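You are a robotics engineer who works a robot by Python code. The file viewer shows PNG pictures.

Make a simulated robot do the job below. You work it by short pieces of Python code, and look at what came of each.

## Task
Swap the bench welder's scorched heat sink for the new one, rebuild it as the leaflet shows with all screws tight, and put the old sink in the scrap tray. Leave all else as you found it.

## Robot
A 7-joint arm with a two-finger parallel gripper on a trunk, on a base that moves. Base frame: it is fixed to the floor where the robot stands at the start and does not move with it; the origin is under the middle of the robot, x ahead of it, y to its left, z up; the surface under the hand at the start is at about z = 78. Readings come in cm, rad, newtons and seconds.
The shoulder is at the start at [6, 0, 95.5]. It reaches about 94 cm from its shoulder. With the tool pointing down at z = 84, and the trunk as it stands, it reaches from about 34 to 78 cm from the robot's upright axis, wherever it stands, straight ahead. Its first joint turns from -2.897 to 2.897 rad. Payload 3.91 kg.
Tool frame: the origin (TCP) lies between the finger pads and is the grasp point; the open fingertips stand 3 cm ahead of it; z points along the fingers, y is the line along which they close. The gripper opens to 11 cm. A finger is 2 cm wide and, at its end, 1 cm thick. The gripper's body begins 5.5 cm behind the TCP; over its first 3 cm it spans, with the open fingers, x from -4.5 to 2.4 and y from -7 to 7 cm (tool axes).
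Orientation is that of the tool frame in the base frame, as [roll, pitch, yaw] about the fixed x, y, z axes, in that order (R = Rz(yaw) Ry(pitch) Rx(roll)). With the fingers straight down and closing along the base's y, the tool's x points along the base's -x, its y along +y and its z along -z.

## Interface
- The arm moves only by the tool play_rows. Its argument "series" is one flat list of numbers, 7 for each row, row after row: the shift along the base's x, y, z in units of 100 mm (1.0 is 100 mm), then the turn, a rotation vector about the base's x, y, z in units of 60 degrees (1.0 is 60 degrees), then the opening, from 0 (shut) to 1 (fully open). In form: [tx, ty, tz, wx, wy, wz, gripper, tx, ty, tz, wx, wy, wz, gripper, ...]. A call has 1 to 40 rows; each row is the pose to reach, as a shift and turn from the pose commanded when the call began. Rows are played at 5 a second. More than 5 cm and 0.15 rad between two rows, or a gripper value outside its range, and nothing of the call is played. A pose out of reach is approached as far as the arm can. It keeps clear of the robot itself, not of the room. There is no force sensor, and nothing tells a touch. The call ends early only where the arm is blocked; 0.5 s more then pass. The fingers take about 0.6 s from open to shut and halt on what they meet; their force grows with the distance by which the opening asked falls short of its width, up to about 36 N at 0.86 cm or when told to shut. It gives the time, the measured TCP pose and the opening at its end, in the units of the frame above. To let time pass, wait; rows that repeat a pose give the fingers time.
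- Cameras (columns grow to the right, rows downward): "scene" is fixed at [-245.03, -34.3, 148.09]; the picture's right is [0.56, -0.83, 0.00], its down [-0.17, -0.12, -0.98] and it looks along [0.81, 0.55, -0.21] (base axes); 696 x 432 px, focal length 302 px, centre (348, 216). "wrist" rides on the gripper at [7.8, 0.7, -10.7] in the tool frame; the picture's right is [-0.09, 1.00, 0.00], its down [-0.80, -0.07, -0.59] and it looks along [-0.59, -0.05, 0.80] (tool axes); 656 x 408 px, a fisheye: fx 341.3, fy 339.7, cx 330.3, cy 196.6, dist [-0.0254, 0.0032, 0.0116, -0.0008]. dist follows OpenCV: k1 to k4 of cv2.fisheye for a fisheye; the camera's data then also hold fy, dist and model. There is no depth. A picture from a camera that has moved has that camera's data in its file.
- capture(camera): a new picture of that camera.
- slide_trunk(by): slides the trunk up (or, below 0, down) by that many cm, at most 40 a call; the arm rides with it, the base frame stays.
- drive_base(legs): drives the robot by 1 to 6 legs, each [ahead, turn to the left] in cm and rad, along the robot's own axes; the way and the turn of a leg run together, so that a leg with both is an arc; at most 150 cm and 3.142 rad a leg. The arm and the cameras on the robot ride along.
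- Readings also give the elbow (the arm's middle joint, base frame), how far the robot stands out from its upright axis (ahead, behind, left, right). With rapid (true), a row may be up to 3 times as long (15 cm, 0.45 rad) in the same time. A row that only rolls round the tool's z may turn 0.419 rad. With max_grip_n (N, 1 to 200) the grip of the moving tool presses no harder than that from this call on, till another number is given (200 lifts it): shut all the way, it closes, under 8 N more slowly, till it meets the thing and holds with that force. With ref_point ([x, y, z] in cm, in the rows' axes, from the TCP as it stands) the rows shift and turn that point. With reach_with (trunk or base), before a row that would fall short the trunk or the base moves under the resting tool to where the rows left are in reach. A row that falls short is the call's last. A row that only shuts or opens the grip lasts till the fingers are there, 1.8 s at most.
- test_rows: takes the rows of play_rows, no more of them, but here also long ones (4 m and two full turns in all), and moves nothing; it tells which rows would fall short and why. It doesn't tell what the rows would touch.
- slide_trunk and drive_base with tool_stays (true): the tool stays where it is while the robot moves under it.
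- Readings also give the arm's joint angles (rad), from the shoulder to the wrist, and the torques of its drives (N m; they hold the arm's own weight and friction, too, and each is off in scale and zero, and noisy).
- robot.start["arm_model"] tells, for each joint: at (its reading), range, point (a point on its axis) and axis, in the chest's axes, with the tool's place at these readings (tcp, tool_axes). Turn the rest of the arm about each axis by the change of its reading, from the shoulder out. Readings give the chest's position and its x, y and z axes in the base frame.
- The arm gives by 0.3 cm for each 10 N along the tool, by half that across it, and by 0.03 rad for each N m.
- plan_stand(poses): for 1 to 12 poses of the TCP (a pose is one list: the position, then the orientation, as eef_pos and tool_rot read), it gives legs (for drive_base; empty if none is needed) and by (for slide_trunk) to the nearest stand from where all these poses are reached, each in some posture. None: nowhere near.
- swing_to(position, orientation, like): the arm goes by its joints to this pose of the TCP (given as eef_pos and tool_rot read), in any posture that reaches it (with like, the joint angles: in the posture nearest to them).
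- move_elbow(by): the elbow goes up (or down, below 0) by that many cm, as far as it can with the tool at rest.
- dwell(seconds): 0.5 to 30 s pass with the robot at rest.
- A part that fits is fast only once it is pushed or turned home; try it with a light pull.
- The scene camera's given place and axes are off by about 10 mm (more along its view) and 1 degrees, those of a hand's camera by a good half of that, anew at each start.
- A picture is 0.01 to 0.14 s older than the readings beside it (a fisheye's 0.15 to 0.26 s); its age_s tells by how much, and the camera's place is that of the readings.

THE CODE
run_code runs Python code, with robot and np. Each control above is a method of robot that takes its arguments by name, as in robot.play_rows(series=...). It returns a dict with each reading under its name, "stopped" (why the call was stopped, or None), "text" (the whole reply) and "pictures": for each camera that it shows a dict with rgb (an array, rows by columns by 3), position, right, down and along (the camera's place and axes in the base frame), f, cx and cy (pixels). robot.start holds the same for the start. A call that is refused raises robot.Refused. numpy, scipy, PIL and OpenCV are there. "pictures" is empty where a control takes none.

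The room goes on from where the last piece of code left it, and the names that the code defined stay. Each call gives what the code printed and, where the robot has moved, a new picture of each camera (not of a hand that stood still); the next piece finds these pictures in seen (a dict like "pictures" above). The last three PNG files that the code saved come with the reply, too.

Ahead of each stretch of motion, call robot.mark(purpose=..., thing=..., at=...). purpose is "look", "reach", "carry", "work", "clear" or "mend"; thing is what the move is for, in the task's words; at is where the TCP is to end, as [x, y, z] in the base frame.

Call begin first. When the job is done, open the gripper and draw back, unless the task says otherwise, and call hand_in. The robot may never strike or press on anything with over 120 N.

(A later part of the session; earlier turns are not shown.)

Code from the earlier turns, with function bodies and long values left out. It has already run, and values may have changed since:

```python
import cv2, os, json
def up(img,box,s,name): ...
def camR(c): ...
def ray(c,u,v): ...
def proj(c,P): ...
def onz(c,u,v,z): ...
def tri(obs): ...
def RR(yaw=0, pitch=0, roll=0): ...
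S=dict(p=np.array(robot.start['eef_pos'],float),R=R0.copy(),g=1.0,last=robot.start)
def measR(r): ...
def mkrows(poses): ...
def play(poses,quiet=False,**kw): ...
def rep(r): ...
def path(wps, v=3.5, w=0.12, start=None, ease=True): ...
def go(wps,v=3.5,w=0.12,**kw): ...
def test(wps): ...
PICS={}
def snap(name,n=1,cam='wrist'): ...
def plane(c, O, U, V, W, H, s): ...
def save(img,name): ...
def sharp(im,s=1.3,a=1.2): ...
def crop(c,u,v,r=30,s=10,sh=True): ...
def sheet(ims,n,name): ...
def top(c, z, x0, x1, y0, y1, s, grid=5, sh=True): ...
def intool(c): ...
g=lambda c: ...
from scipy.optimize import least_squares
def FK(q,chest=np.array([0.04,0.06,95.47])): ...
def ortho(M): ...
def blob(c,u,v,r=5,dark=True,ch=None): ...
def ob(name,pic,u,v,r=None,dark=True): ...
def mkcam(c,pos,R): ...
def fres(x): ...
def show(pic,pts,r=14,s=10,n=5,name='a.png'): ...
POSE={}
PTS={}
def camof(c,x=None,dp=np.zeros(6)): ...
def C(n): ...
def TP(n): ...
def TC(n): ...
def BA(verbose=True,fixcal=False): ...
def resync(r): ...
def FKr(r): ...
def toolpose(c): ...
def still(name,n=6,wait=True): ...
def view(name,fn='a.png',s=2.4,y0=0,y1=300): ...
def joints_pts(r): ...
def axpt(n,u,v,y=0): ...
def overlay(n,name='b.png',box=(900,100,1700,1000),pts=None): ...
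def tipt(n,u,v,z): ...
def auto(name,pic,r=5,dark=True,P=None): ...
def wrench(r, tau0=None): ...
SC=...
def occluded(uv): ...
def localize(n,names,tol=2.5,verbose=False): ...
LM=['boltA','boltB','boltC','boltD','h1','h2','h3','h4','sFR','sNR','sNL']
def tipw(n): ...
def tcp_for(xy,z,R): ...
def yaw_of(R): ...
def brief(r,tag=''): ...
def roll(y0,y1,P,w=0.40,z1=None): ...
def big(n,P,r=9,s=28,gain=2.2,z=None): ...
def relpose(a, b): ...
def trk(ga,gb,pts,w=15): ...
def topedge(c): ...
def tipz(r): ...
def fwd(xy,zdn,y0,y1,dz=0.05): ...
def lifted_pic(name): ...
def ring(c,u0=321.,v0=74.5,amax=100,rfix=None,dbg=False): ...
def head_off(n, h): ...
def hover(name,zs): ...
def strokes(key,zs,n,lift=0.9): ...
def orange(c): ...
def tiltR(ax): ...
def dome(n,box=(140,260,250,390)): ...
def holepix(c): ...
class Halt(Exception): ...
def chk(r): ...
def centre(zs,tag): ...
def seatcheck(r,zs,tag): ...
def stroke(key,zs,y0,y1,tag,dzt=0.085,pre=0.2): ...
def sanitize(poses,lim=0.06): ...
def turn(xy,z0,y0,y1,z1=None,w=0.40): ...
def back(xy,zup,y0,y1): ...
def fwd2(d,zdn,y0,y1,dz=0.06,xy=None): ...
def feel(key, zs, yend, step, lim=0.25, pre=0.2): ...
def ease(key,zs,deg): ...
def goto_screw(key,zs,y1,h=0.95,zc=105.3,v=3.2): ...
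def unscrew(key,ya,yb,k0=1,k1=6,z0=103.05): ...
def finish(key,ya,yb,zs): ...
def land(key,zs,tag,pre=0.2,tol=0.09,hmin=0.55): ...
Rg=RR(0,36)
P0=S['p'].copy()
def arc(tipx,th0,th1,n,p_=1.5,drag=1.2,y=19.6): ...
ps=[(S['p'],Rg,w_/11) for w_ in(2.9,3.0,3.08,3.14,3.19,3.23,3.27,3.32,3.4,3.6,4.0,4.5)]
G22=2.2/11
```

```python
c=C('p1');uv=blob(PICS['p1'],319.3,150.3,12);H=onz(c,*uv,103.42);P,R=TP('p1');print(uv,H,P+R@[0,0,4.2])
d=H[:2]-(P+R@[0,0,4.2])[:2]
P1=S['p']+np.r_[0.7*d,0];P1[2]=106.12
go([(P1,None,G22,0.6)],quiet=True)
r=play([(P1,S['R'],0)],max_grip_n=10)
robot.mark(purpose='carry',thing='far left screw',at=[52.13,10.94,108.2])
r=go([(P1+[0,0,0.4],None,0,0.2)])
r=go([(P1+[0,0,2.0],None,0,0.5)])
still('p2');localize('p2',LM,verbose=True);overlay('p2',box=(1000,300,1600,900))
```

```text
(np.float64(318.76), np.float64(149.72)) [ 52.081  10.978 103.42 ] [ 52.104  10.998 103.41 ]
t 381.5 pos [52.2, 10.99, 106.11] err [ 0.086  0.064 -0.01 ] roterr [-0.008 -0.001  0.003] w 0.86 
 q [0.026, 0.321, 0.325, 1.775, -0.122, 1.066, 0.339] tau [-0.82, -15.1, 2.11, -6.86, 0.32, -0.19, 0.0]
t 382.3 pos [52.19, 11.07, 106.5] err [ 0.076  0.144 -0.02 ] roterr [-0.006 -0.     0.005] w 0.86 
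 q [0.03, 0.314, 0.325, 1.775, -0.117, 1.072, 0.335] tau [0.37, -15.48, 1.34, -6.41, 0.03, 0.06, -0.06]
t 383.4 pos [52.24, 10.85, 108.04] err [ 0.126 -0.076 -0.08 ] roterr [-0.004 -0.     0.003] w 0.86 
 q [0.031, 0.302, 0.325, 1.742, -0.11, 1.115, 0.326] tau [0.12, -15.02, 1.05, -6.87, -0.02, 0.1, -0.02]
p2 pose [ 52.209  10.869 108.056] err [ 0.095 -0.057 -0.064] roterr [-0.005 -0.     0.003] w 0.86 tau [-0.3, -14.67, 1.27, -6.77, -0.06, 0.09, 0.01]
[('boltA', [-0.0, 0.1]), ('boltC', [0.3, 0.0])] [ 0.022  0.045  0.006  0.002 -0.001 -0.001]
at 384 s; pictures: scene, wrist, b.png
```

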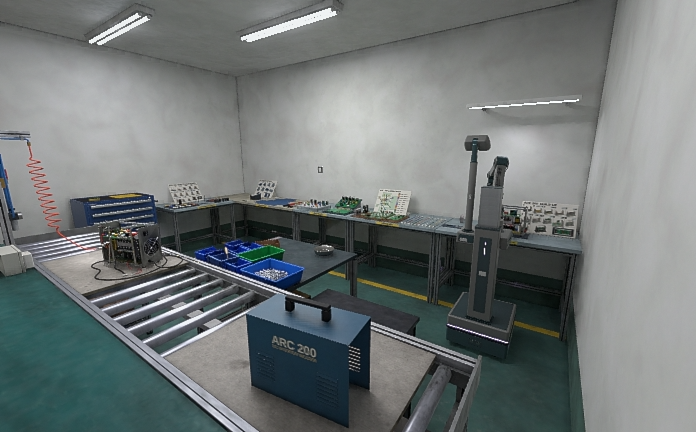

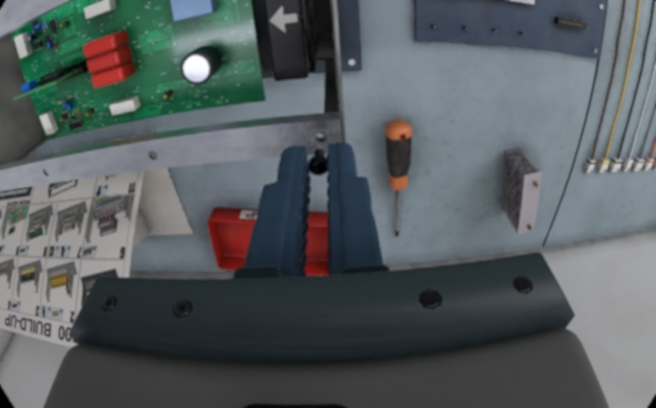

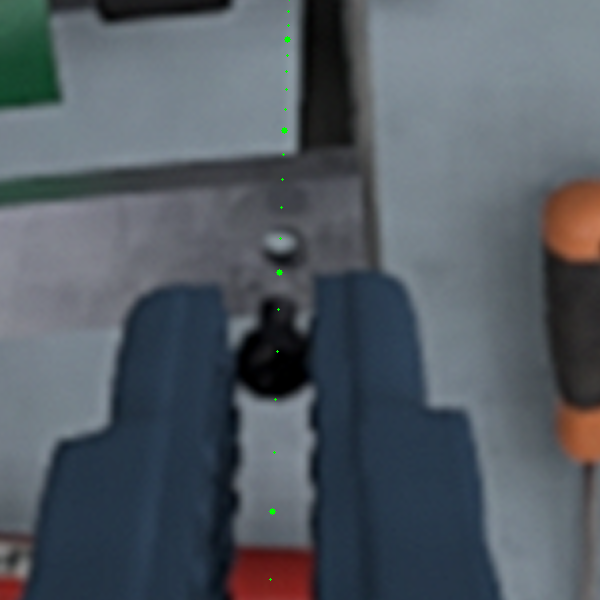

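```python
show(None,[('p2',319,158),('p2',320,135)],r=18,s=14,n=2,name='c.png')
HR={k:PTS[k].copy() for k in('h1','h2','h3','h4')};print(HR)
def to_rack(k,z=84.5):
    h=HR[k];P=S['p']
    wps=[([P[0]+(h[0]-P[0])*0.3,max(P[1]+6,16) if P[1]>0 else 16,109],RR(0),0,3.5),([h[0],max(h[1]-1,22),104],RR(0),0,3.2),([h[0],h[1],88],RR(0),0,3.5),([h[0],h[1],z],RR(0),0,1.2)]
    return go(wps)
robot.mark(purpose='carry',thing='far left screw to the rack',at=[44.72,23.73,82.8])
to_rack('h1')
still('r1');overlay('r1',box=(700,300,1900,900))
```

```text
{'h1': array([44.72 , 23.728, 79.432]), 'h2': array([44.748, 27.714, 79.398]), 'h3': array([44.779, 31.698, 79.392]), 'h4': array([44.782, 35.69 , 79.362])}
t 386.9 pos [44.54, 23.81, 84.33] err [-0.18   0.082 -0.17 ] roterr [-0.006 -0.     0.005] w 0.86 
 q [-0.33, 0.649, 0.276, 2.016, -0.344, 0.522, 0.85] tau [-0.21, -18.65, 1.74, -4.25, -0.05, 0.02, 0.04]
r1 pose [44.503 23.777 84.336] err [-0.217  0.049 -0.164] roterr [-0.005  0.001  0.003] w 0.86 tau [0.22, -18.9, 2.0, -4.15, 0.02, 0.05, -0.01]
at 387 s; pictures: scene, wrist, c.png, b.png
```

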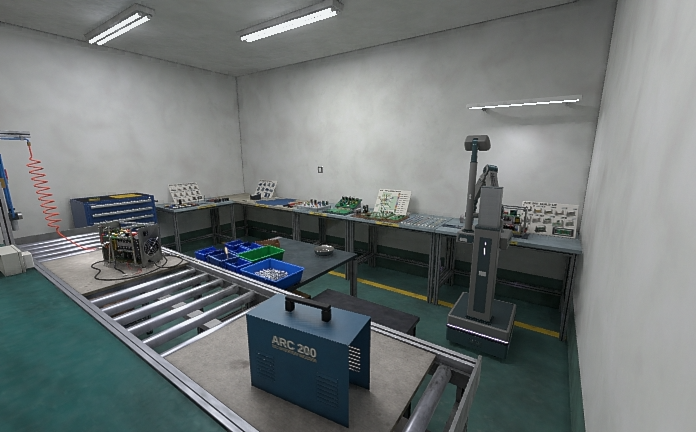

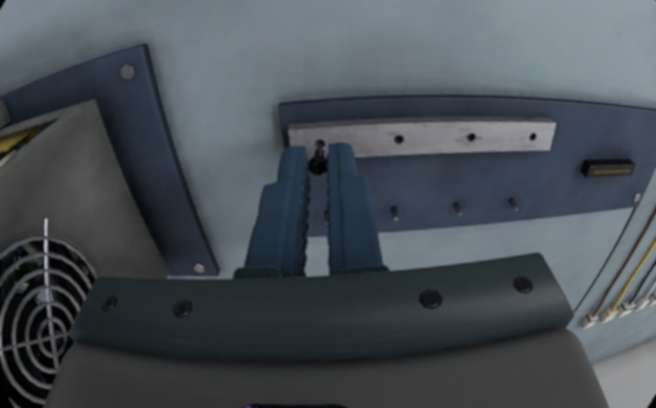

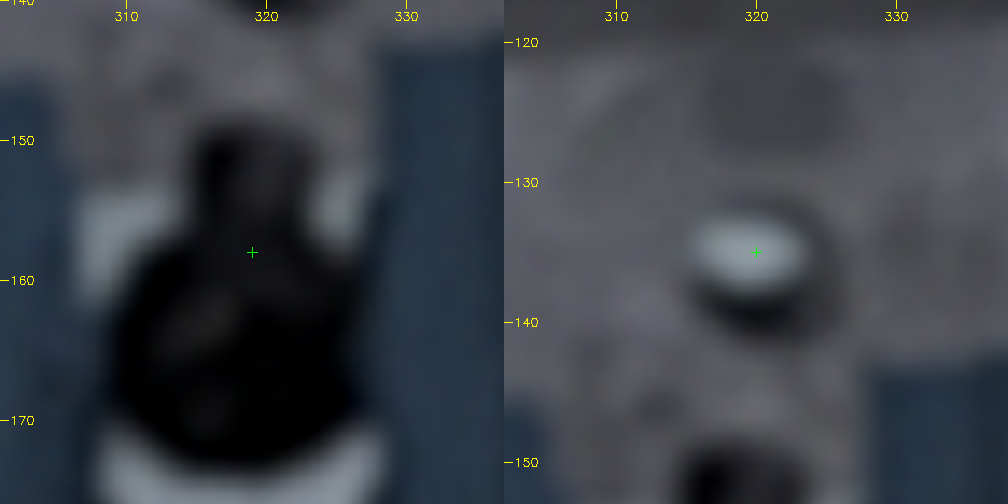

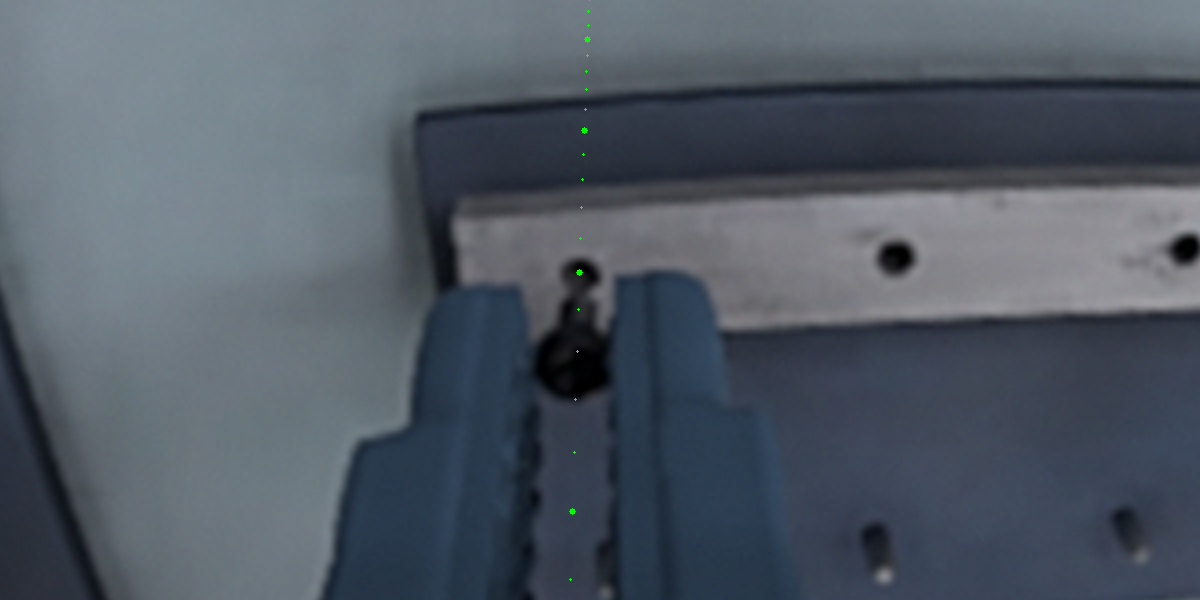

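```python
for n in('h2','h3','h4'): auto(n,'r1',7)
ob('h1','r1',319.4,143.2);print(proj(C('r1'),PTS['h1']))
auto('boltD','r1',10,False);auto('boltC','r1',8,False);auto('boltA','r1',5,False)
for n in('boltC','boltA','boltB'): auto(n,'p1',6 if n=='boltC' else 4,False)
for pic in('h5','h7','m1'):
    for n in('h1','h2','h3','h4'): auto(n,pic,3)
    auto('boltC',pic,6,False);auto('boltB',pic,4,False)
for n in('h1','h2','h3'): auto(n,'m5',3)
BA(verbose=['h1','h2','h3','h4','boltA','boltB','boltC','boltD','sFL','rFb']);print(POSE['r1'])
```

```text
h2 r1 [397.9 142.7] [398.59 138.93]
h3 r1 [470.3 140.5] [471.02 136.91]
h4 r1 [531.5 139.3] [532.48 136.35]
[319.299 147.301]
boltD r1 [126.5  74.4] [127.03  71.29]
boltC r1 [198.9 270.4] [198.99 270.27]
boltA r1 [635.9 199.8] [637.29 196.89]
boltC p1 [350.9  63.6] [350.93  63.63]
boltA p1 [596.6  51.7] [596.73  51.58]
boltB p1 [602.6   7.3] [602.66   7.29]
h1 h5 [245.7  89. ] [245.7   88.92]
h2 h5 [222.2  92.2] [222.08  92.12]
h3 h5 [199.7  95.7] [199.88  95.65]
h4 h5 [178.6  99.4] [178.45  99.19]
boltC h5 [300.6  24. ] [300.55  24.09]
boltB h5 [117.8 115.4] [117.77 115.46]
h1 h7 [245.4  89.2] [245.18  89.05]
h2 h7 [221.8  92.4] [221.87  92.41]
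h3 h7 [199.3  95.8] [199.34  95.8 ]
h4 h7 [178.2  99.5] [178.09  99.33]
boltC h7 [300.4  24.3] [300.27  24.39]
boltB h7 [117.3 115.4] [117.21 115.28]
h1 m1 [246.6  89.5] [246.57  89.25]
h2 m1 [223.1  92.7] [223.11  92.78]
h3 m1 [200.7  96.2] [200.68  96.03]
h4 m1 [179.5  99.9] [179.29  99.82]
boltC m1 [301.4  24.7] [301.35  24.71]
boltB m1 [118.7 115.8] [118.6  115.82]
h1 m5 [387.7  93.6] [387.81  93.78]
h2 m5 [392.  114.7] [391.75 114.74]
h3 m5 [395.8 134.7] [395.74 134.75]
cal [-0.135  0.283  0.361 -0.015  0.008 -0.01  -0.031 -0.084  0.091] sd [0.035 0.019 0.057 0.001 0.001 0.001] cost 57.05125131682116 160
h2 [44.723 27.734 79.355] [0.031 0.028 0.075] {}
h3 [44.76  31.722 79.35 ] [0.033 0.033 0.076] {}
h4 [44.776 35.727 79.342] [0.036 0.039 0.079] {}
h1 [44.689 23.733 79.362] [0.03  0.026 0.075] {}
boltD [39.361 14.13  79.065] [0.031 0.035 0.075] {}
boltA [50.652 49.598 78.772] [0.059 0.084 0.105] {}
boltB [44.014 49.577 78.794] [0.049 0.083 0.111] {}
boltC [53.949 14.032 79.144] [0.024 0.023 0.065] {}
sFL [ 52.145  10.953 103.012] [0.032 0.033 0.074] {}
rFb [ 52.104   1.25  102.917] [0.036 0.034 0.075] {}
[ 0.131 -0.026  0.011  0.     0.    -0.002]
at 387 s; pictures: none, as the robot has not moved
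```

```python
SH=tipt('r1',319.2,152.3,3.87);print(SH)
def loc2(n,names,r_=7,tol=6,sp=0.12):
    c=PICS[n];obs=[];POSE.pop(n,None)
    for k in names:
        uv=proj(C(n),PTS[k]);rr,dk=(r_,True) if not k.startswith('bolt') else (9 if k in('boltC','boltD') else 5,False)
        if not(10<uv[0]<646 and 10<uv[1]<255) or (255<uv[0]<375 and uv[1]>132): continue
        o=np.array(blob(c,uv[0],uv[1],rr,dk))
        if np.linalg.norm(o-uv)<tol: obs.append((k,o))
    X=np.array([PTS[k] for k,o in obs]);U=np.array([o for k,o in obs])
    s=least_squares(lambda d:np.r_[d[:3]/sp,d[3:]/0.0015,((proj(camof(c,dp=d),X)-U)/0.3).ravel()],np.zeros(6),loss='soft_l1',f_scale=2);POSE[n]=s.x
    print('  loc',[(k,np.round(proj(C(n),PTS[k])-o,1).tolist()) for k,o in obs],s.x)
def shank_err(n,tgt):
    P,R=TP(n);E=P+R@SH;return tgt[:2]-E[:2],E[2]-tgt[2]
d,h=shank_err('r1',PTS['h1']);print(d,h)
go([(S['p']+np.r_[0.8*d,-(h-0.3)],None,0,0.4)])
still('r2');loc2('r2',['h2','h3','h4','boltD','boltA']);print(shank_err('r2',PTS['h1']));overlay('r2',box=(1000,400,1600,900))
```

```text
[0.035 0.008 3.87 ]
[ 0.094 -0.009] 1.1146797499507386
t 388.2 pos [44.85, 23.82, 83.66] err [ 0.055  0.1   -0.025] roterr [-0.006 -0.     0.003] w 0.86 
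 q [-0.333, 0.665, 0.267, 2.012, -0.349, 0.51, 0.852] tau [0.34, -18.55, 1.79, -4.29, -0.05, -0.02, -0.05]
r2 pose [44.797 23.755 83.642] err [ 0.002  0.035 -0.044] roterr [-0.005 -0.     0.002] w 0.86 tau [0.05, -19.07, 2.02, -3.96, 0.02, 0.05, -0.04]
  loc [('h2', [0.1, -0.2]), ('h3', [-0.0, -0.0]), ('h4', [0.0, -0.2]), ('boltD', [-0.0, 0.2]), ('boltA', [-0.1, 0.4])] [-0.013 -0.034  0.033  0.    -0.    -0.   ]
(array([-0.061,  0.023]), np.float64(0.4428688074982574))
at 389 s; pictures: scene, wrist, b.png
```

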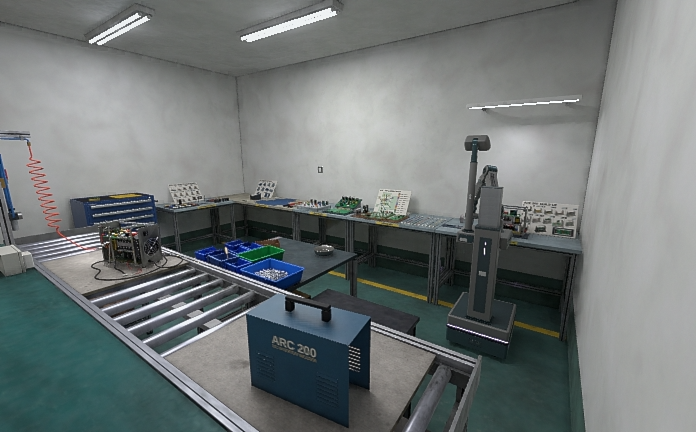

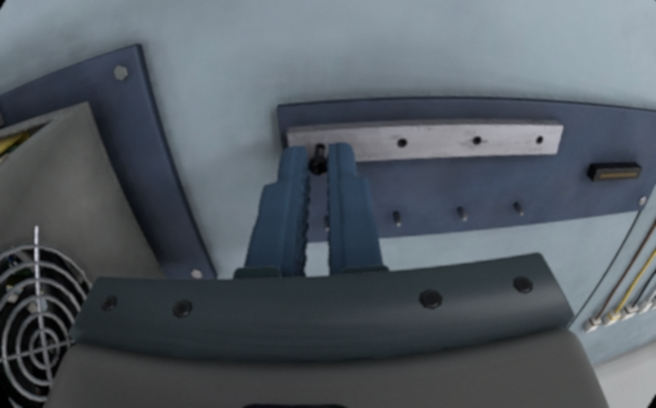

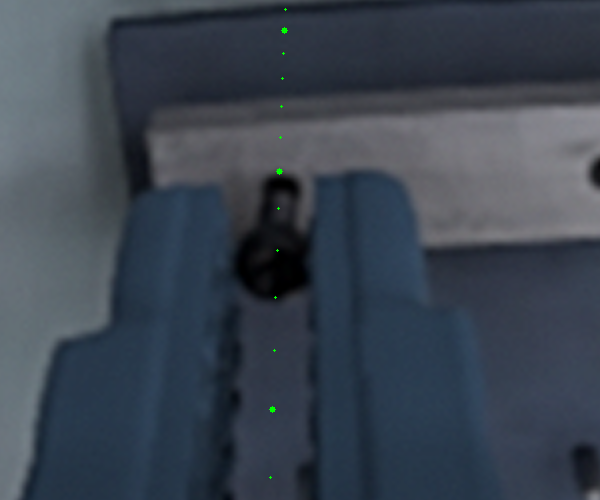

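```python
tau0=np.array(S['last']['joint torques'])
go([(S['p']+[-0.035,0.015,-0.9],None,0,0.2)])
still('r3');loc2('r3',['h2','h3','h4','boltD','boltA']);print(shank_err('r3',PTS['h1']),wrench(S['last'],tau0));overlay('r3',box=(1000,400,1600,900))
```

```text
t 390.1 pos [44.89, 23.85, 82.9] err [0.13  0.115 0.115] roterr [-0.008  0.001  0.001] w 0.86 
 q [-0.344, 0.686, 0.258, 2.005, -0.354, 0.499, 0.859] tau [0.18, -18.44, 2.44, -4.76, 0.08, -0.3, -0.05]
r3 pose [44.88  23.85  82.869] err [0.121 0.114 0.084] roterr [-0.007  0.001  0.002] w 0.86 tau [-0.4, -19.07, 2.13, -4.8, 0.01, -0.43, 0.01]
  loc [('h2', [0.1, -0.1]), ('h3', [-0.1, 0.1]), ('h4', [0.0, -0.1]), ('boltD', [-0.0, 0.1])] [-0.012 -0.021  0.03  -0.     0.     0.001]
(array([-0.14 , -0.076]), np.float64(-0.33219897320847736)) [ 1.367  1.718 -1.285 -0.081 -0.136 -0.051]
at 391 s; pictures: scene, wrist, b.png
```

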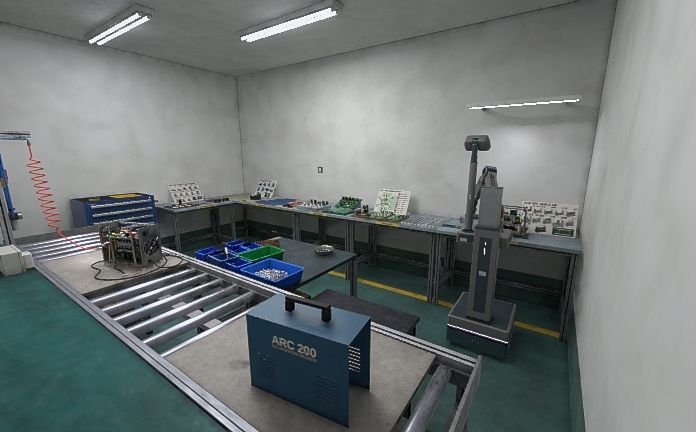

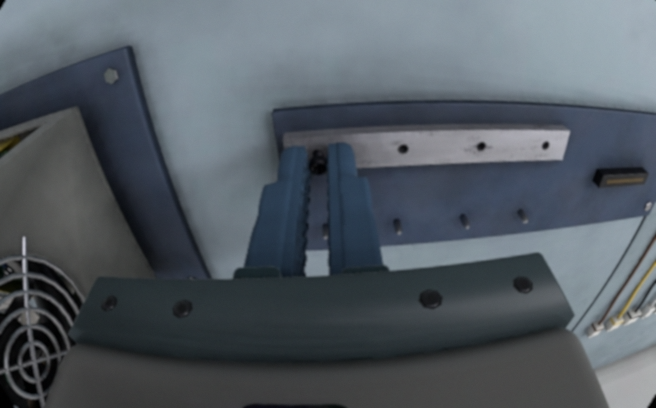

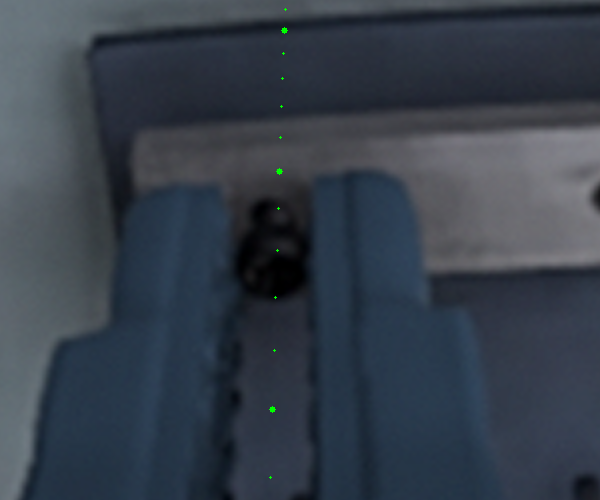

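```python
def zoom(n,u=319,v=158,r=18,s=14,gain=2.5,marks=()):
    cc=dict(PICS[n]);cc['rgb']=np.clip(cc['rgb'].astype(float)*gain,0,255).astype(np.uint8);o=crop(cc,u,v,r,s)
    for P in marks:
        uv=proj(C(n),P);cv2.drawMarker(o,(int((uv[0]-u+r)*s),int((uv[1]-v+r)*s)),(0,255,0),cv2.MARKER_CROSS,12,1)
    return o
c=snap('r3b',16);PICS['r3']['rgb']=c['rgb']
sheet([zoom(n,marks=[PTS['h1']]) for n in('r1','r2','r3')],3,'a.png')
```

```text
at 391 s; pictures: a.png
```

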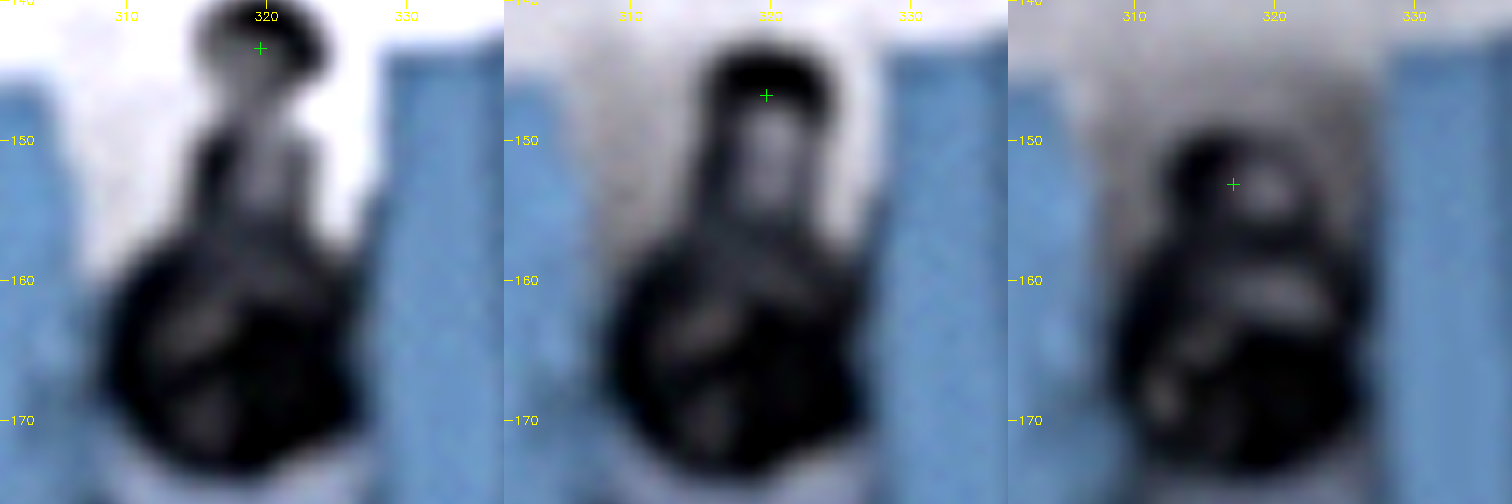

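```python
go([(S['p']+[-0.07,-0.05,-0.25],None,0,0.15)]);print(wrench(S['last'],tau0))
robot.mark(purpose='clear',thing='far left screw',at=[44.7,23.7,85])
play([(S['p'],S['R'],G22)])
go([(S['p']+[0,0,1.8],None,G22,0.9)])
still('r4');loc2('r4',['h2','h3','h4','boltD','boltA']);sheet([zoom('r4',v=148,gain=1.6,marks=[PTS['h1']+[0,0,k] for k in(0,0.5,1.0)])],1,'a.png')
```

```text
t 391.4 pos [44.59, 23.89, 82.71] err [-0.1    0.205  0.175] roterr [-0.005 -0.001  0.002] w 0.86 
 q [-0.346, 0.686, 0.255, 2.009, -0.356, 0.49, 0.86] tau [-0.26, -17.24, 1.77, -3.89, 0.05, -0.09, -0.06]
[ 1.841  1.379 -4.537 -0.137  0.337  0.016]
t 392.0 pos [44.87, 23.85, 82.55] err [0.18  0.165 0.015] roterr [-0.005  0.001  0.004] w 2.27 
 q [-0.347, 0.689, 0.255, 2.009, -0.358, 0.489, 0.86] tau [0.3, -18.9, 1.91, -3.98, -0.04, 0.01, 0.02]
t 392.8 pos [44.7, 23.74, 84.35] err [0.01  0.055 0.015] roterr [-0.005 -0.001  0.004] w 2.27 
 q [-0.333, 0.649, 0.271, 2.016, -0.342, 0.52, 0.846] tau [0.37, -18.18, 2.14, -4.37, 0.1, 0.12, -0.07]
r4 pose [44.653 23.759 84.305] err [-0.037  0.073 -0.031] roterr [-0.005  0.001  0.003] w 2.27 tau [-0.17, -18.03, 1.73, -4.12, -0.04, 0.09, 0.02]
  loc [('h2', [0.1, -0.0]), ('h3', [0.0, -0.1]), ('h4', [0.0, -0.1]), ('boltD', [-0.0, 0.1]), ('boltA', [-0.1, 0.3])] [ 0.047  0.     0.008  0.    -0.    -0.001]
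at 393 s; pictures: scene, wrist, a.png
```

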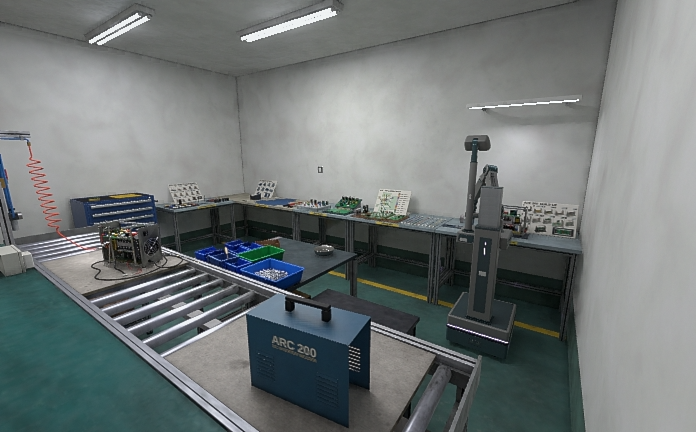

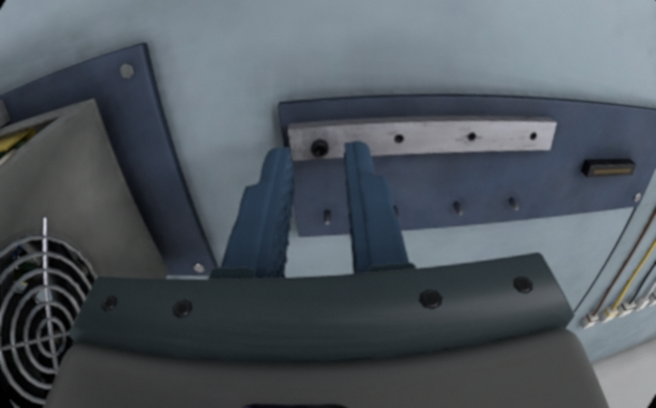

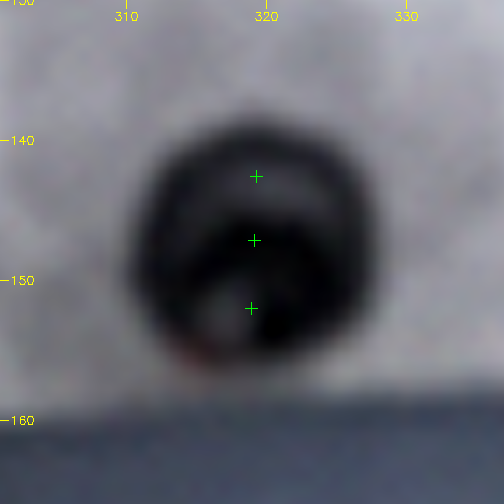

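```python
def from_rack_to(xy,z,g_):
    P=S['p'];xy=np.array(xy)
    wps=[([P[0],max(P[1]-1,22),P[2]+5],RR(0),g_,2.5),([P[0]+(xy[0]-P[0])*.15,22,104],RR(0),g_,3.6),([P[0]+(xy[0]-P[0])*.4,16,110],RR(0),g_,3.2)]
    if xy[1]<0: wps.append(([xy[0]+(P[0]-xy[0])*.1,xy[1]+4,110],RR(0),g_,3.6))
    wps+=[([xy[0],xy[1],z+1.0],RR(0),g_,2.0),([xy[0],xy[1],z],RR(0),g_,0.6)]
    return go(wps,quiet=True)
def pinch(n,xy,zh,dz=2.7):
    still(n);c=C(n);uv0=proj(c,[xy[0],xy[1],zh]);uv=blob(PICS[n],*uv0,12);H=onz(c,*uv,zh);P,R=TP(n)
    d=H[:2]-(P+R@[0,0,P[2]-zh])[:2];print('  head',uv,H,'d',d)
    if np.linalg.norm(d)>0.5: raise Halt('head off')
    P1=S['p']+np.r_[0.7*d,0];P1[2]=zh+dz
    r=play(path([(P1,None,G22,0.6)])+[(P1,S['R'],0)],max_grip_n=10,quiet=True);print('  w',r['gripper_width'],r['eef_pos'])
    if not 0.7<r['gripper_width']<1.0: raise Halt('pinch')
    return P1
def lift_screw(P1):
    r=go([(P1+[0,0,0.5],None,0,0.25),(P1+[0,0,2.0],None,0,0.75)],quiet=True);print('  lifted w',r['gripper_width'],r['eef_pos'])
    if not 0.7<r['gripper_width']<1.0: raise Halt('lost')
def shank_pix(n):
    # the head's middle and the shank's end in the picture
    G=PICS[n]['rgb'].astype(float).mean(2);return blob(PICS[n],318,164.5,11)
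robot.mark(purpose='reach',thing='near left screw',at=[41.13,10.98,106.1])
from_rack_to(SC['NL'],107.6,G22)
P1=pinch('p3',SC['NL'],103.42)
robot.mark(purpose='carry',thing='near left screw to the rack',at=[44.72,27.73,82.7])
lift_screw(P1)
HR={k:PTS[k].copy() for k in('h1','h2','h3','h4')}
to_rack('h2');still('r5');loc2('r5',['h3','h4','boltD','boltA','boltB']);print(shank_err('r5',PTS['h2']))
sheet([zoom('r1',marks=[PTS['h1']]),zoom('r5',marks=[PTS['h2']])],2,'a.png')
```

```text
p3 pose [ 41.001  10.935 107.39 ] err [-0.129 -0.035 -0.21 ] roterr [-0.005  0.001  0.002] w 2.27 tau [0.06, -9.61, 0.44, -6.7, 0.01, 0.09, -0.02]
  head (np.float64(320.86), np.float64(151.97)) [ 41.007  10.998 103.42 ] d [0.008 0.082]
  w 0.81 [41.14, 10.86, 106.15]
  lifted w 0.81 [41.22, 10.95, 108.11]
t 404.1 pos [44.59, 27.85, 84.41] err [-0.133  0.116 -0.09 ] roterr [-0.005  0.001  0.004] w 0.81 
 q [-0.393, 0.688, 0.298, 1.936, -0.36, 0.574, 0.929] tau [0.15, -19.69, 2.2, -4.08, -0.02, 0.02, 0.0]
r5 pose [44.548 27.872 84.371] err [-0.175  0.138 -0.129] roterr [-0.005  0.     0.004] w 0.81 tau [0.04, -18.99, 2.34, -4.31, 0.03, 0.04, 0.01]
  loc [('h3', [0.1, -0.0]), ('h4', [0.1, -0.2]), ('boltD', [-0.1, 0.1]), ('boltA', [-0.0, 0.3]), ('boltB', [-0.1, -0.1])] [ 0.057 -0.036  0.064 -0.    -0.    -0.001]
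(array([ 0.154, -0.091]), np.float64(1.2094707698533824))
at 405 s; pictures: scene, wrist, a.png
```

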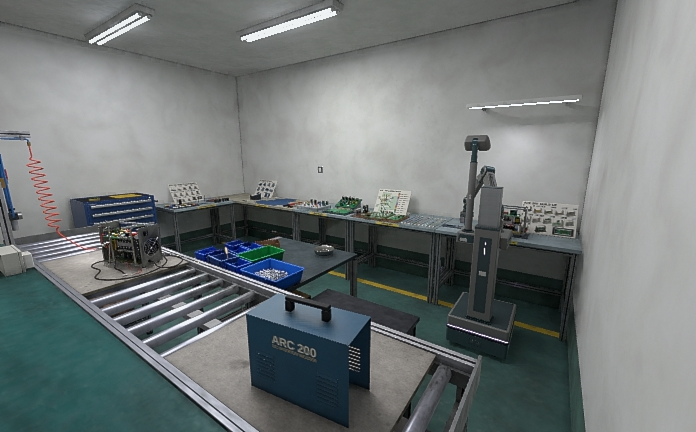

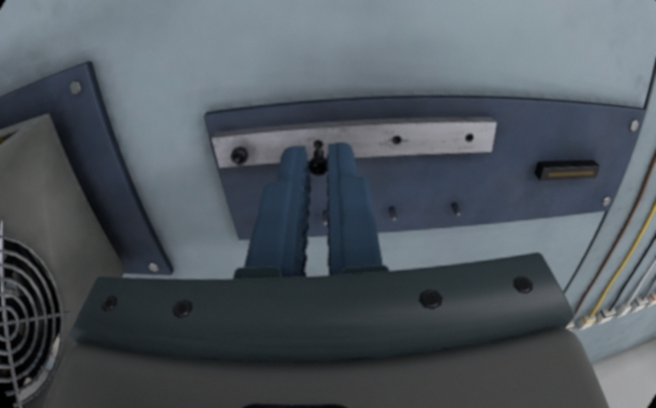

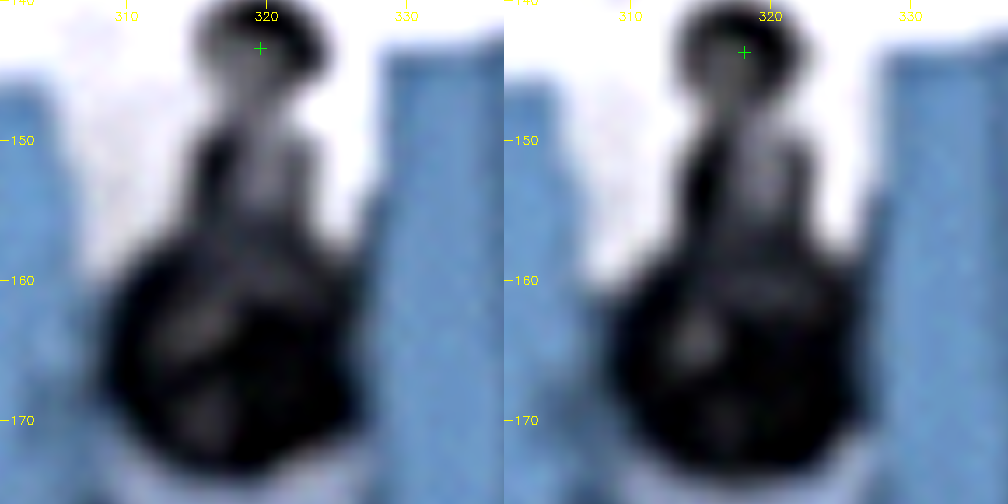

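```python
RACKLM={'h1':['h2','h3','h4','boltD','boltA'],'h2':['h3','h4','boltD','boltA','boltB'],'h3':['h4','boltD','boltA','boltB'],'h4':['boltD','boltA','boltB','boltC']}
def insert(n,tgt,lms,depth=0.62,locf=None):
    locf=locf or (lambda n:loc2(n,lms))
    for it in range(3):
        d,h=shank_err(n,tgt);print('  err',d,'h %.2f'%h)
        if np.linalg.norm(d)<0.08 and h<0.45: break
        go([(S['p']+np.r_[0.6*d,-(h-0.25)],None,0,0.25)],quiet=True);still(n);locf(n)
    d,h=shank_err(n,tgt);tau0=np.array(S['last']['joint torques'])
    go([(S['p']+np.r_[0.5*d,-(h+depth)],None,0,0.2)],quiet=True)
    still(n+'i');locf(n+'i');w_=wrench(S['last'],tau0);print('  in',shank_err(n+'i',tgt),w_)
    return zoom(n,marks=[tgt]),zoom(n+'i',marks=[tgt])
z=insert('r5',PTS['h2'],RACKLM['h2']);sheet(list(z),2,'a.png')
```

```text
err [ 0.154 -0.091] h 1.21
r5 pose [44.696 27.828 83.48 ] err [-0.12   0.149 -0.061] roterr [-0.005 -0.     0.004] w 0.81 tau [0.02, -19.54, 2.15, -4.44, -0.01, 0.03, 0.01]
  loc [('h3', [0.1, 0.0]), ('h4', [-0.0, -0.2]), ('boltD', [-0.0, 0.1]), ('boltA', [-0.1, 0.2]), ('boltB', [0.0, 0.0])] [ 0.024 -0.092 -0.022 -0.    -0.    -0.001]
  err [0.038 0.012] h 0.23
r5i pose [44.758 27.665 82.764] err [-0.076 -0.02   0.076] roterr [-0.003  0.001  0.004] w 0.8 tau [1.47, -17.95, 0.91, -3.86, -0.23, 0.3, -0.03]
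  loc [('h3', [0.1, -0.0]), ('h4', [-0.0, -0.3]), ('boltD', [-0.0, 0.1]), ('boltA', [-0.1, 0.2])] [ 0.028  0.027 -0.002 -0.    -0.     0.   ]
  in (array([-0.025,  0.048]), np.float64(-0.4633093139048725)) [ 1.782 -1.952 -3.122 -0.012  0.261  0.042]
at 408 s; pictures: scene, wrist, a.png
```

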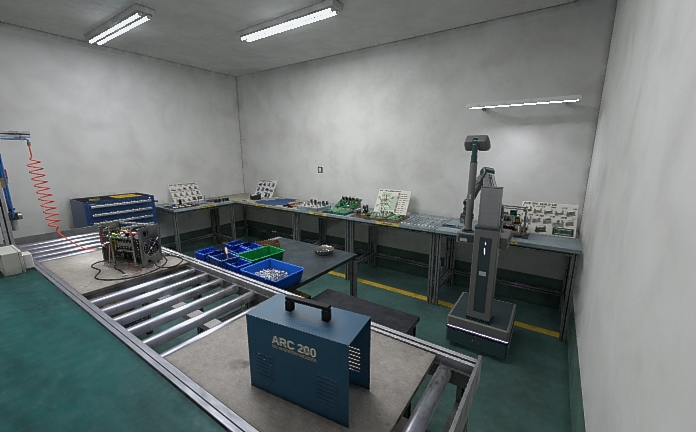

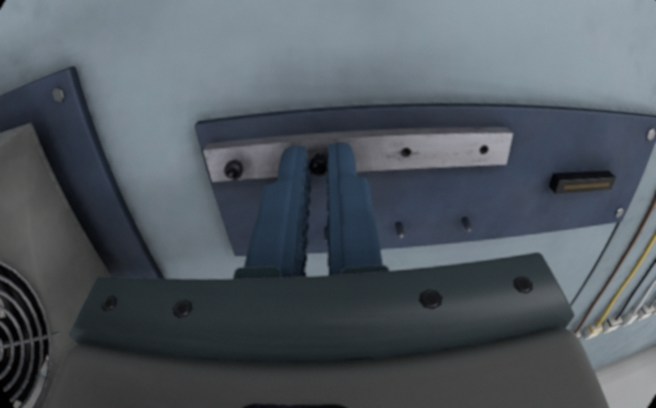

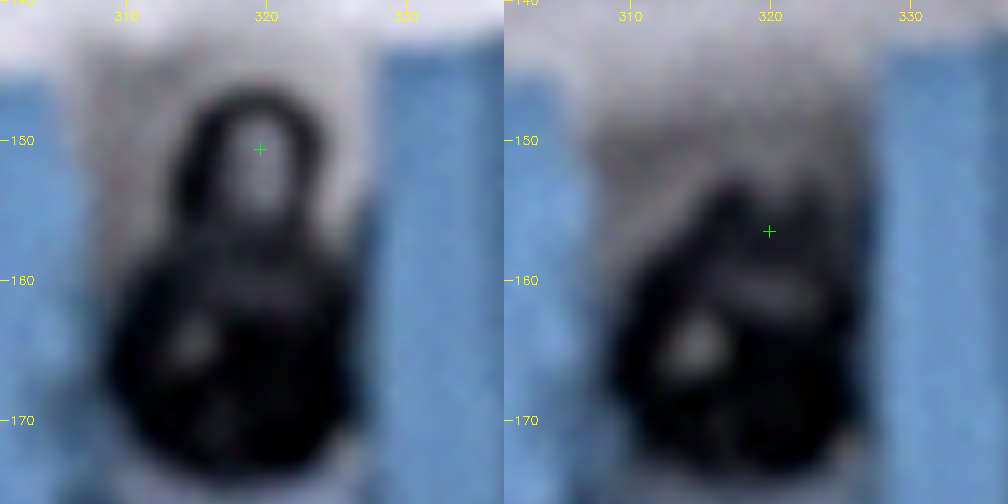

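```python
def release(name,at):
    robot.mark(purpose='clear',thing=name,at=at)
    play([(S['p']+[0,0,0.08],S['R'],G22)]+path([(S['p']+[0,0,1.5],None,G22,0.8)],start=(S['p']+[0,0,0.08],S['R'],G22)),quiet=True)
def to_rack(k,z=84.1):
    h=HR[k];P=S['p'];wps=[]
    if P[1]<0: wps.append(([P[0]+(h[0]-P[0])*0.1,P[1]+3,109.3],RR(0),0,2.5))
    wps+=[([P[0]+(h[0]-P[0])*0.5,17,109.3],RR(0),0,3.6),([h[0],max(h[1]-3,22),104],RR(0),0,3.4),([h[0],h[1]-0.1,88],RR(0),0,3.5),([h[0]+0.1,h[1]-0.1,z+0.8],RR(0),0,1.6),([h[0]+0.1,h[1]-0.1,z],RR(0),0,0.4)]
    return go(wps,quiet=True)
def park(key,k,name):
    robot.mark(purpose='reach',thing=name,at=[float(SC[key][0]),float(SC[key][1]),106.1])
    from_rack_to(SC[key],107.6,G22)
    P1=pinch('p'+key,SC[key],103.42)
    robot.mark(purpose='carry',thing=name+' to the rack',at=[float(HR[k][0]),float(HR[k][1]),82.7])
    lift_screw(P1);to_rack(k);n='r'+key;still(n);loc2(n,RACKLM[k]);print(shank_err(n,PTS[k]),shank_pix(n),shank_pix('r1'))
    return n
release('near left screw',[44.7,27.7,84.3])
n=park('NR','h3','near right screw')
sheet([zoom('r1',marks=[PTS['h1']]),zoom(n,marks=[PTS['h3']])],2,'a.png')
```

```text
pNR pose [ 41.051 -18.334 107.611] err [0.041 0.076 0.011] roterr [-0.003  0.001  0.004] w 2.24 tau [0.2, -11.88, 0.55, -6.66, -0.05, 0.08, 0.01]
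  head (np.float64(317.09), np.float64(144.7)) [ 40.764 -18.423 103.42 ] d [-0.284 -0.075]
  w 0.82 [41.0, -18.4, 106.15]
  lifted w 0.82 [40.8, -18.42, 108.15]
rNR pose [44.743 31.648 83.945] err [-0.117  0.027 -0.155] roterr [-0.002  0.003  0.004] w 0.82 tau [0.25, -20.83, 2.73, -4.55, 0.01, 0.07, 0.0]
  loc [('h4', [0.0, -0.2]), ('boltD', [-0.0, 0.1]), ('boltA', [0.2, 0.1]), ('boltB', [-0.2, 0.1])] [ 0.057 -0.072  0.046 -0.    -0.     0.   ]
(array([0.004, 0.147]), np.float64(0.7713580604135615)) (np.float64(317.54), np.float64(167.56)) (np.float64(317.68), np.float64(165.43))
at 424 s; pictures: scene, wrist, a.png
```

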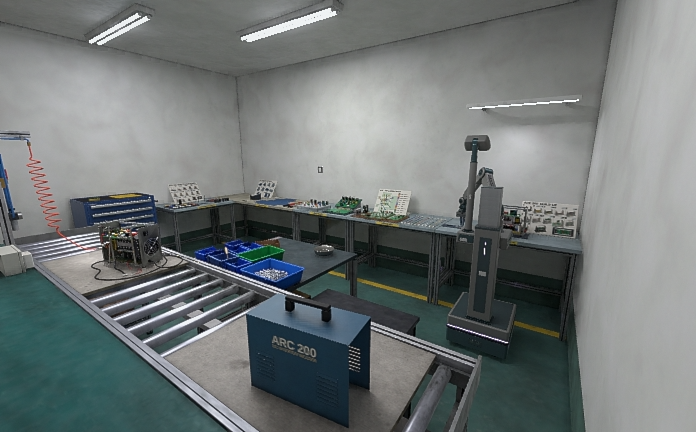

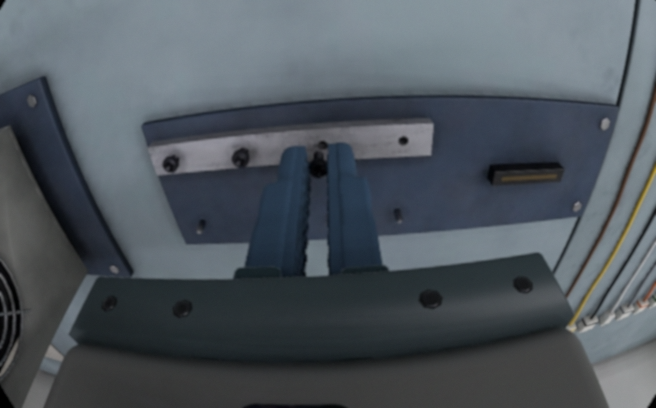

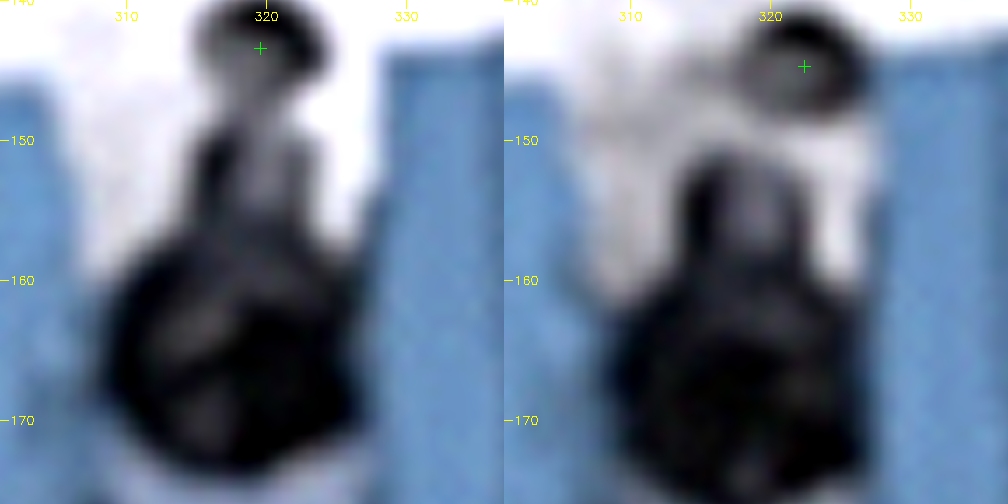

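```python
SH=tipt('rNR',318.4,154.7,3.87);print(SH)
z=insert('rNR',PTS['h3'],RACKLM['h3']);ims=list(z)
d,h=shank_err('rNRi',PTS['h3'])
if h<-0.35 and np.linalg.norm(d)<0.17:
    release('near right screw',[44.7,31.7,84.3])
    def pinch(n,xy,zh,dz=2.7):
        still(n);P,R=TP(n);d=np.array(xy)-(P+R@[0,0,P[2]-zh])[:2];print('  d',d)
        P1=S['p']+np.r_[0.7*d,0];P1[2]=zh+dz
        r=play(path([(P1,None,G22,0.6)])+[(P1,S['R'],0)],max_grip_n=10,quiet=True);print('  w',r['gripper_width'],r['eef_pos'])
        if not 0.7<r['gripper_width']<1.0: raise Halt('pinch')
        return P1
    n=park('FR','h4','far right screw');ims.append(zoom(n,marks=[PTS['h4']]))
sheet(ims,3,'a.png')
```

```text
[-0.092 -0.042  3.87 ]
  err [-0.123  0.197] h 0.77
rNR pose [44.754 31.752 83.502] err [-0.032  0.012 -0.077] roterr [-0.002  0.002  0.003] w 0.82 tau [0.0, -20.4, 2.57, -4.48, 0.0, 0.05, 0.01]
  loc [('h4', [0.1, -0.3]), ('boltD', [-0.0, 0.2]), ('boltA', [0.0, 0.2]), ('boltB', [-0.1, 0.0])] [ 0.026 -0.039  0.037 -0.001 -0.     0.001]
  err [-0.105  0.063] h 0.32
rNR pose [44.696 31.677 83.51 ] err [-0.027 -0.1    0.001] roterr [-0.003  0.002  0.003] w 0.82 tau [0.08, -20.29, 2.82, -4.36, -0.01, 0.03, 0.02]
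  loc [('h4', [0.0, -0.2]), ('boltD', [-0.0, 0.1]), ('boltA', [0.1, -0.0]), ('boltB', [-0.1, 0.1])] [ 0.    -0.001  0.02  -0.     0.     0.001]
  err [-0.021  0.1  ] h 0.31
rNR pose [44.558 31.805 83.345] err [-0.152 -0.033 -0.103] roterr [-0.004  0.002  0.004] w 0.82 tau [0.01, -20.59, 2.53, -4.34, 0.0, 0.04, -0.01]
  loc [('h4', [0.0, -0.4]), ('boltD', [0.0, 0.2]), ('boltA', [0.1, 0.5]), ('boltB', [-0.1, -0.0])] [ 0.09  -0.038  0.083  0.001 -0.001 -0.   ]
rNRi pose [44.673 31.835 82.689] err [-0.051 -0.007  0.069] roterr [-0.003  0.002  0.004] w 0.82 tau [-0.07, -19.66, 2.63, -3.98, 0.05, -0.03, 0.0]
  loc [('h4', [0.1, -0.4]), ('boltD', [-0.0, 0.2]), ('boltA', [-0.0, 0.3]), ('boltB', [-0.1, 0.0])] [ 0.008 -0.026  0.025 -0.    -0.     0.   ]
  in (array([-0.005, -0.031]), np.float64(-0.5062264747925695)) [-0.179  0.283 -1.865  0.045 -0.001 -0.009]
pFR pose [ 52.039 -18.326 107.698] err [0.019 0.144 0.098] roterr [-0.002  0.003  0.003] w 2.22 tau [-0.15, -16.59, 1.13, -7.03, -0.01, 0.09, 0.02]
  d [-0.006 -0.135]
  w 0.81 [52.03, -18.39, 106.28]
  lifted w 0.81 [52.09, -18.55, 108.34]
rFR pose [44.976 35.592 84.103] err [ 0.1   -0.034  0.003] roterr [-0.001 -0.004  0.003] w 0.81 tau [0.05, -21.23, 2.8, -4.69, -0.01, 0.08, -0.02]
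  loc [('boltA', [0.0, -0.3]), ('boltB', [0.0, 0.2])] [ 0.035  0.123 -0.133 -0.     0.    -0.   ]
(array([-0.34 ,  0.059]), np.float64(0.758736510669209)) (np.float64(317.47), np.float64(162.53)) (np.float64(317.68), np.float64(165.43))
at 446 s; pictures: scene, wrist, a.png
```

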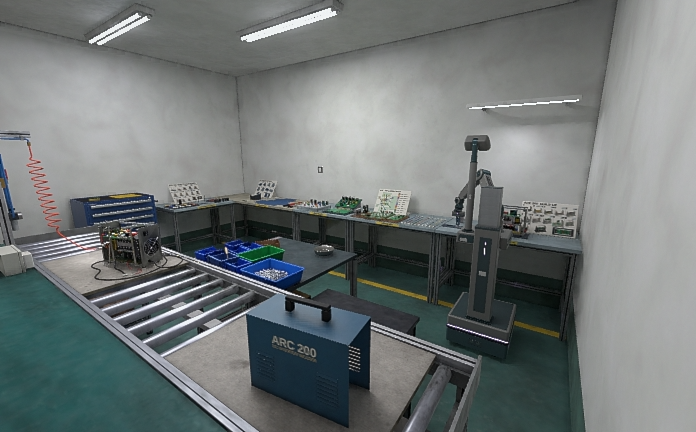

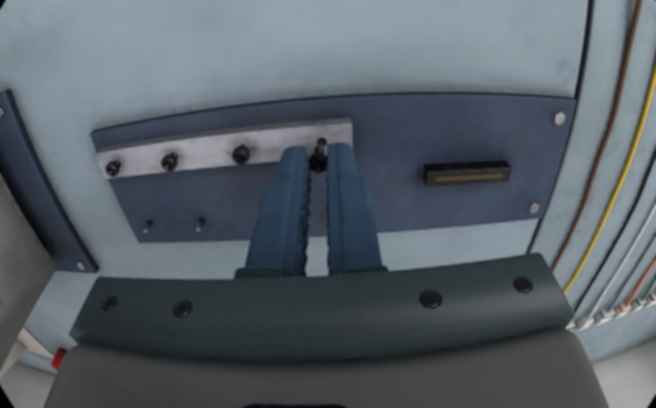

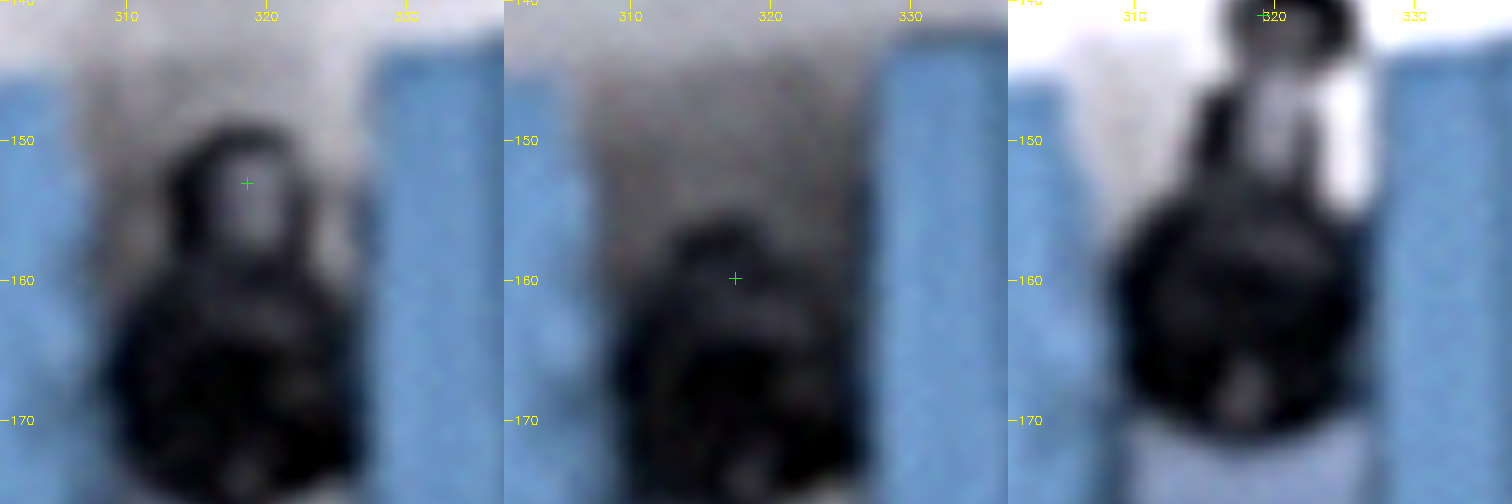

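```python
n='rFR';c=PICS[n]
obs=[('h4',np.array([321.2,141.4]))]+[(k,np.array(blob(c,*proj(C(n),PTS[k]),8,False))) for k in('boltA','boltB')];print(obs)
X=np.array([PTS[k] for k,o in obs]);U=np.array([o for k,o in obs]);wt=np.array([[.2],[1.],[1.]])
s=least_squares(lambda d:np.r_[d[:3]/0.1,d[3:]/0.0015,((proj(camof(c,dp=d),X)-U)/wt).ravel()],np.zeros(6));POSE[n]=s.x;print(s.x,s.fun)
for k in('1','2','3'):
    uv=blob(c,*proj(C(n),PTS['h'+k]+[0,0,0.55]),12);PTS['k'+k]=onz(C(n),*uv,79.9);print(k,uv,PTS['k'+k])
SH=tipt(n,319,149.4,4.0);print(SH)
z=insert(n,PTS['h4'],None,locf=lambda m:loc2(m,['k1','k2','k3'],r_=12,sp=0.08));sheet(list(z),2,'a.png')
```

```text
[('h4', array([321.2, 141.4])), ('boltA', array([534.31, 207.74])), ('boltB', array([559.53, 117.98]))]
[-0.035  0.033 -0.044 -0.     0.     0.   ] [-0.35   0.328 -0.437 -0.101  0.055  0.167  0.04   0.035  0.129 -0.447 -0.199 -0.133]
1 (np.float64(113.47), np.float64(168.82)) [44.764 23.741 79.9  ]
2 (np.float64(169.78), np.float64(162.8)) [44.852 27.678 79.9  ]
3 (np.float64(240.9), np.float64(155.87)) [44.903 31.727 79.9  ]
[0.123 0.005 4.   ]
  err [-0.057  0.102] h 0.72
rFR pose [44.817 35.633 83.655] err [-0.025 -0.055  0.022] roterr [-0.001 -0.003  0.004] w 0.81 tau [0.31, -21.46, 2.97, -4.76, -0.01, 0.02, -0.01]
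  loc [('k1', [0.0, 0.0]), ('k2', [0.0, -0.5]), ('k3', [-0.0, 0.4])] [ 0.017  0.025 -0.022  0.    -0.    -0.   ]
  err [0.055 0.068] h 0.29
rFR pose [44.846 35.672 83.62 ] err [-0.029 -0.057  0.027] roterr [-0.002 -0.002  0.003] w 0.81 tau [-0.13, -20.8, 2.78, -4.73, 0.03, 0.07, -0.02]
  loc [('k1', [-0.0, 0.1]), ('k2', [-0.0, -0.6]), ('k3', [0.0, 0.4])] [-0.005  0.015 -0.003  0.     0.    -0.001]
  err [0.049 0.04 ] h 0.27
rFRi pose [44.836 35.836 82.76 ] err [-0.063  0.087  0.062] roterr [ 0.001 -0.004  0.002] w 0.81 tau [-0.24, -19.44, 2.7, -3.49, 0.13, 0.15, 0.01]
  loc [('k1', [-0.0, -0.0]), ('k2', [-0.0, -0.6]), ('k3', [-0.0, 0.7])] [ 0.032 -0.075  0.056  0.    -0.    -0.001]
  in (array([ 0.013, -0.044]), np.float64(-0.5270365921536779)) [-1.856 -1.307 -2.295  0.258 -0.233 -0.028]
at 450 s; pictures: scene, wrist, a.png
```

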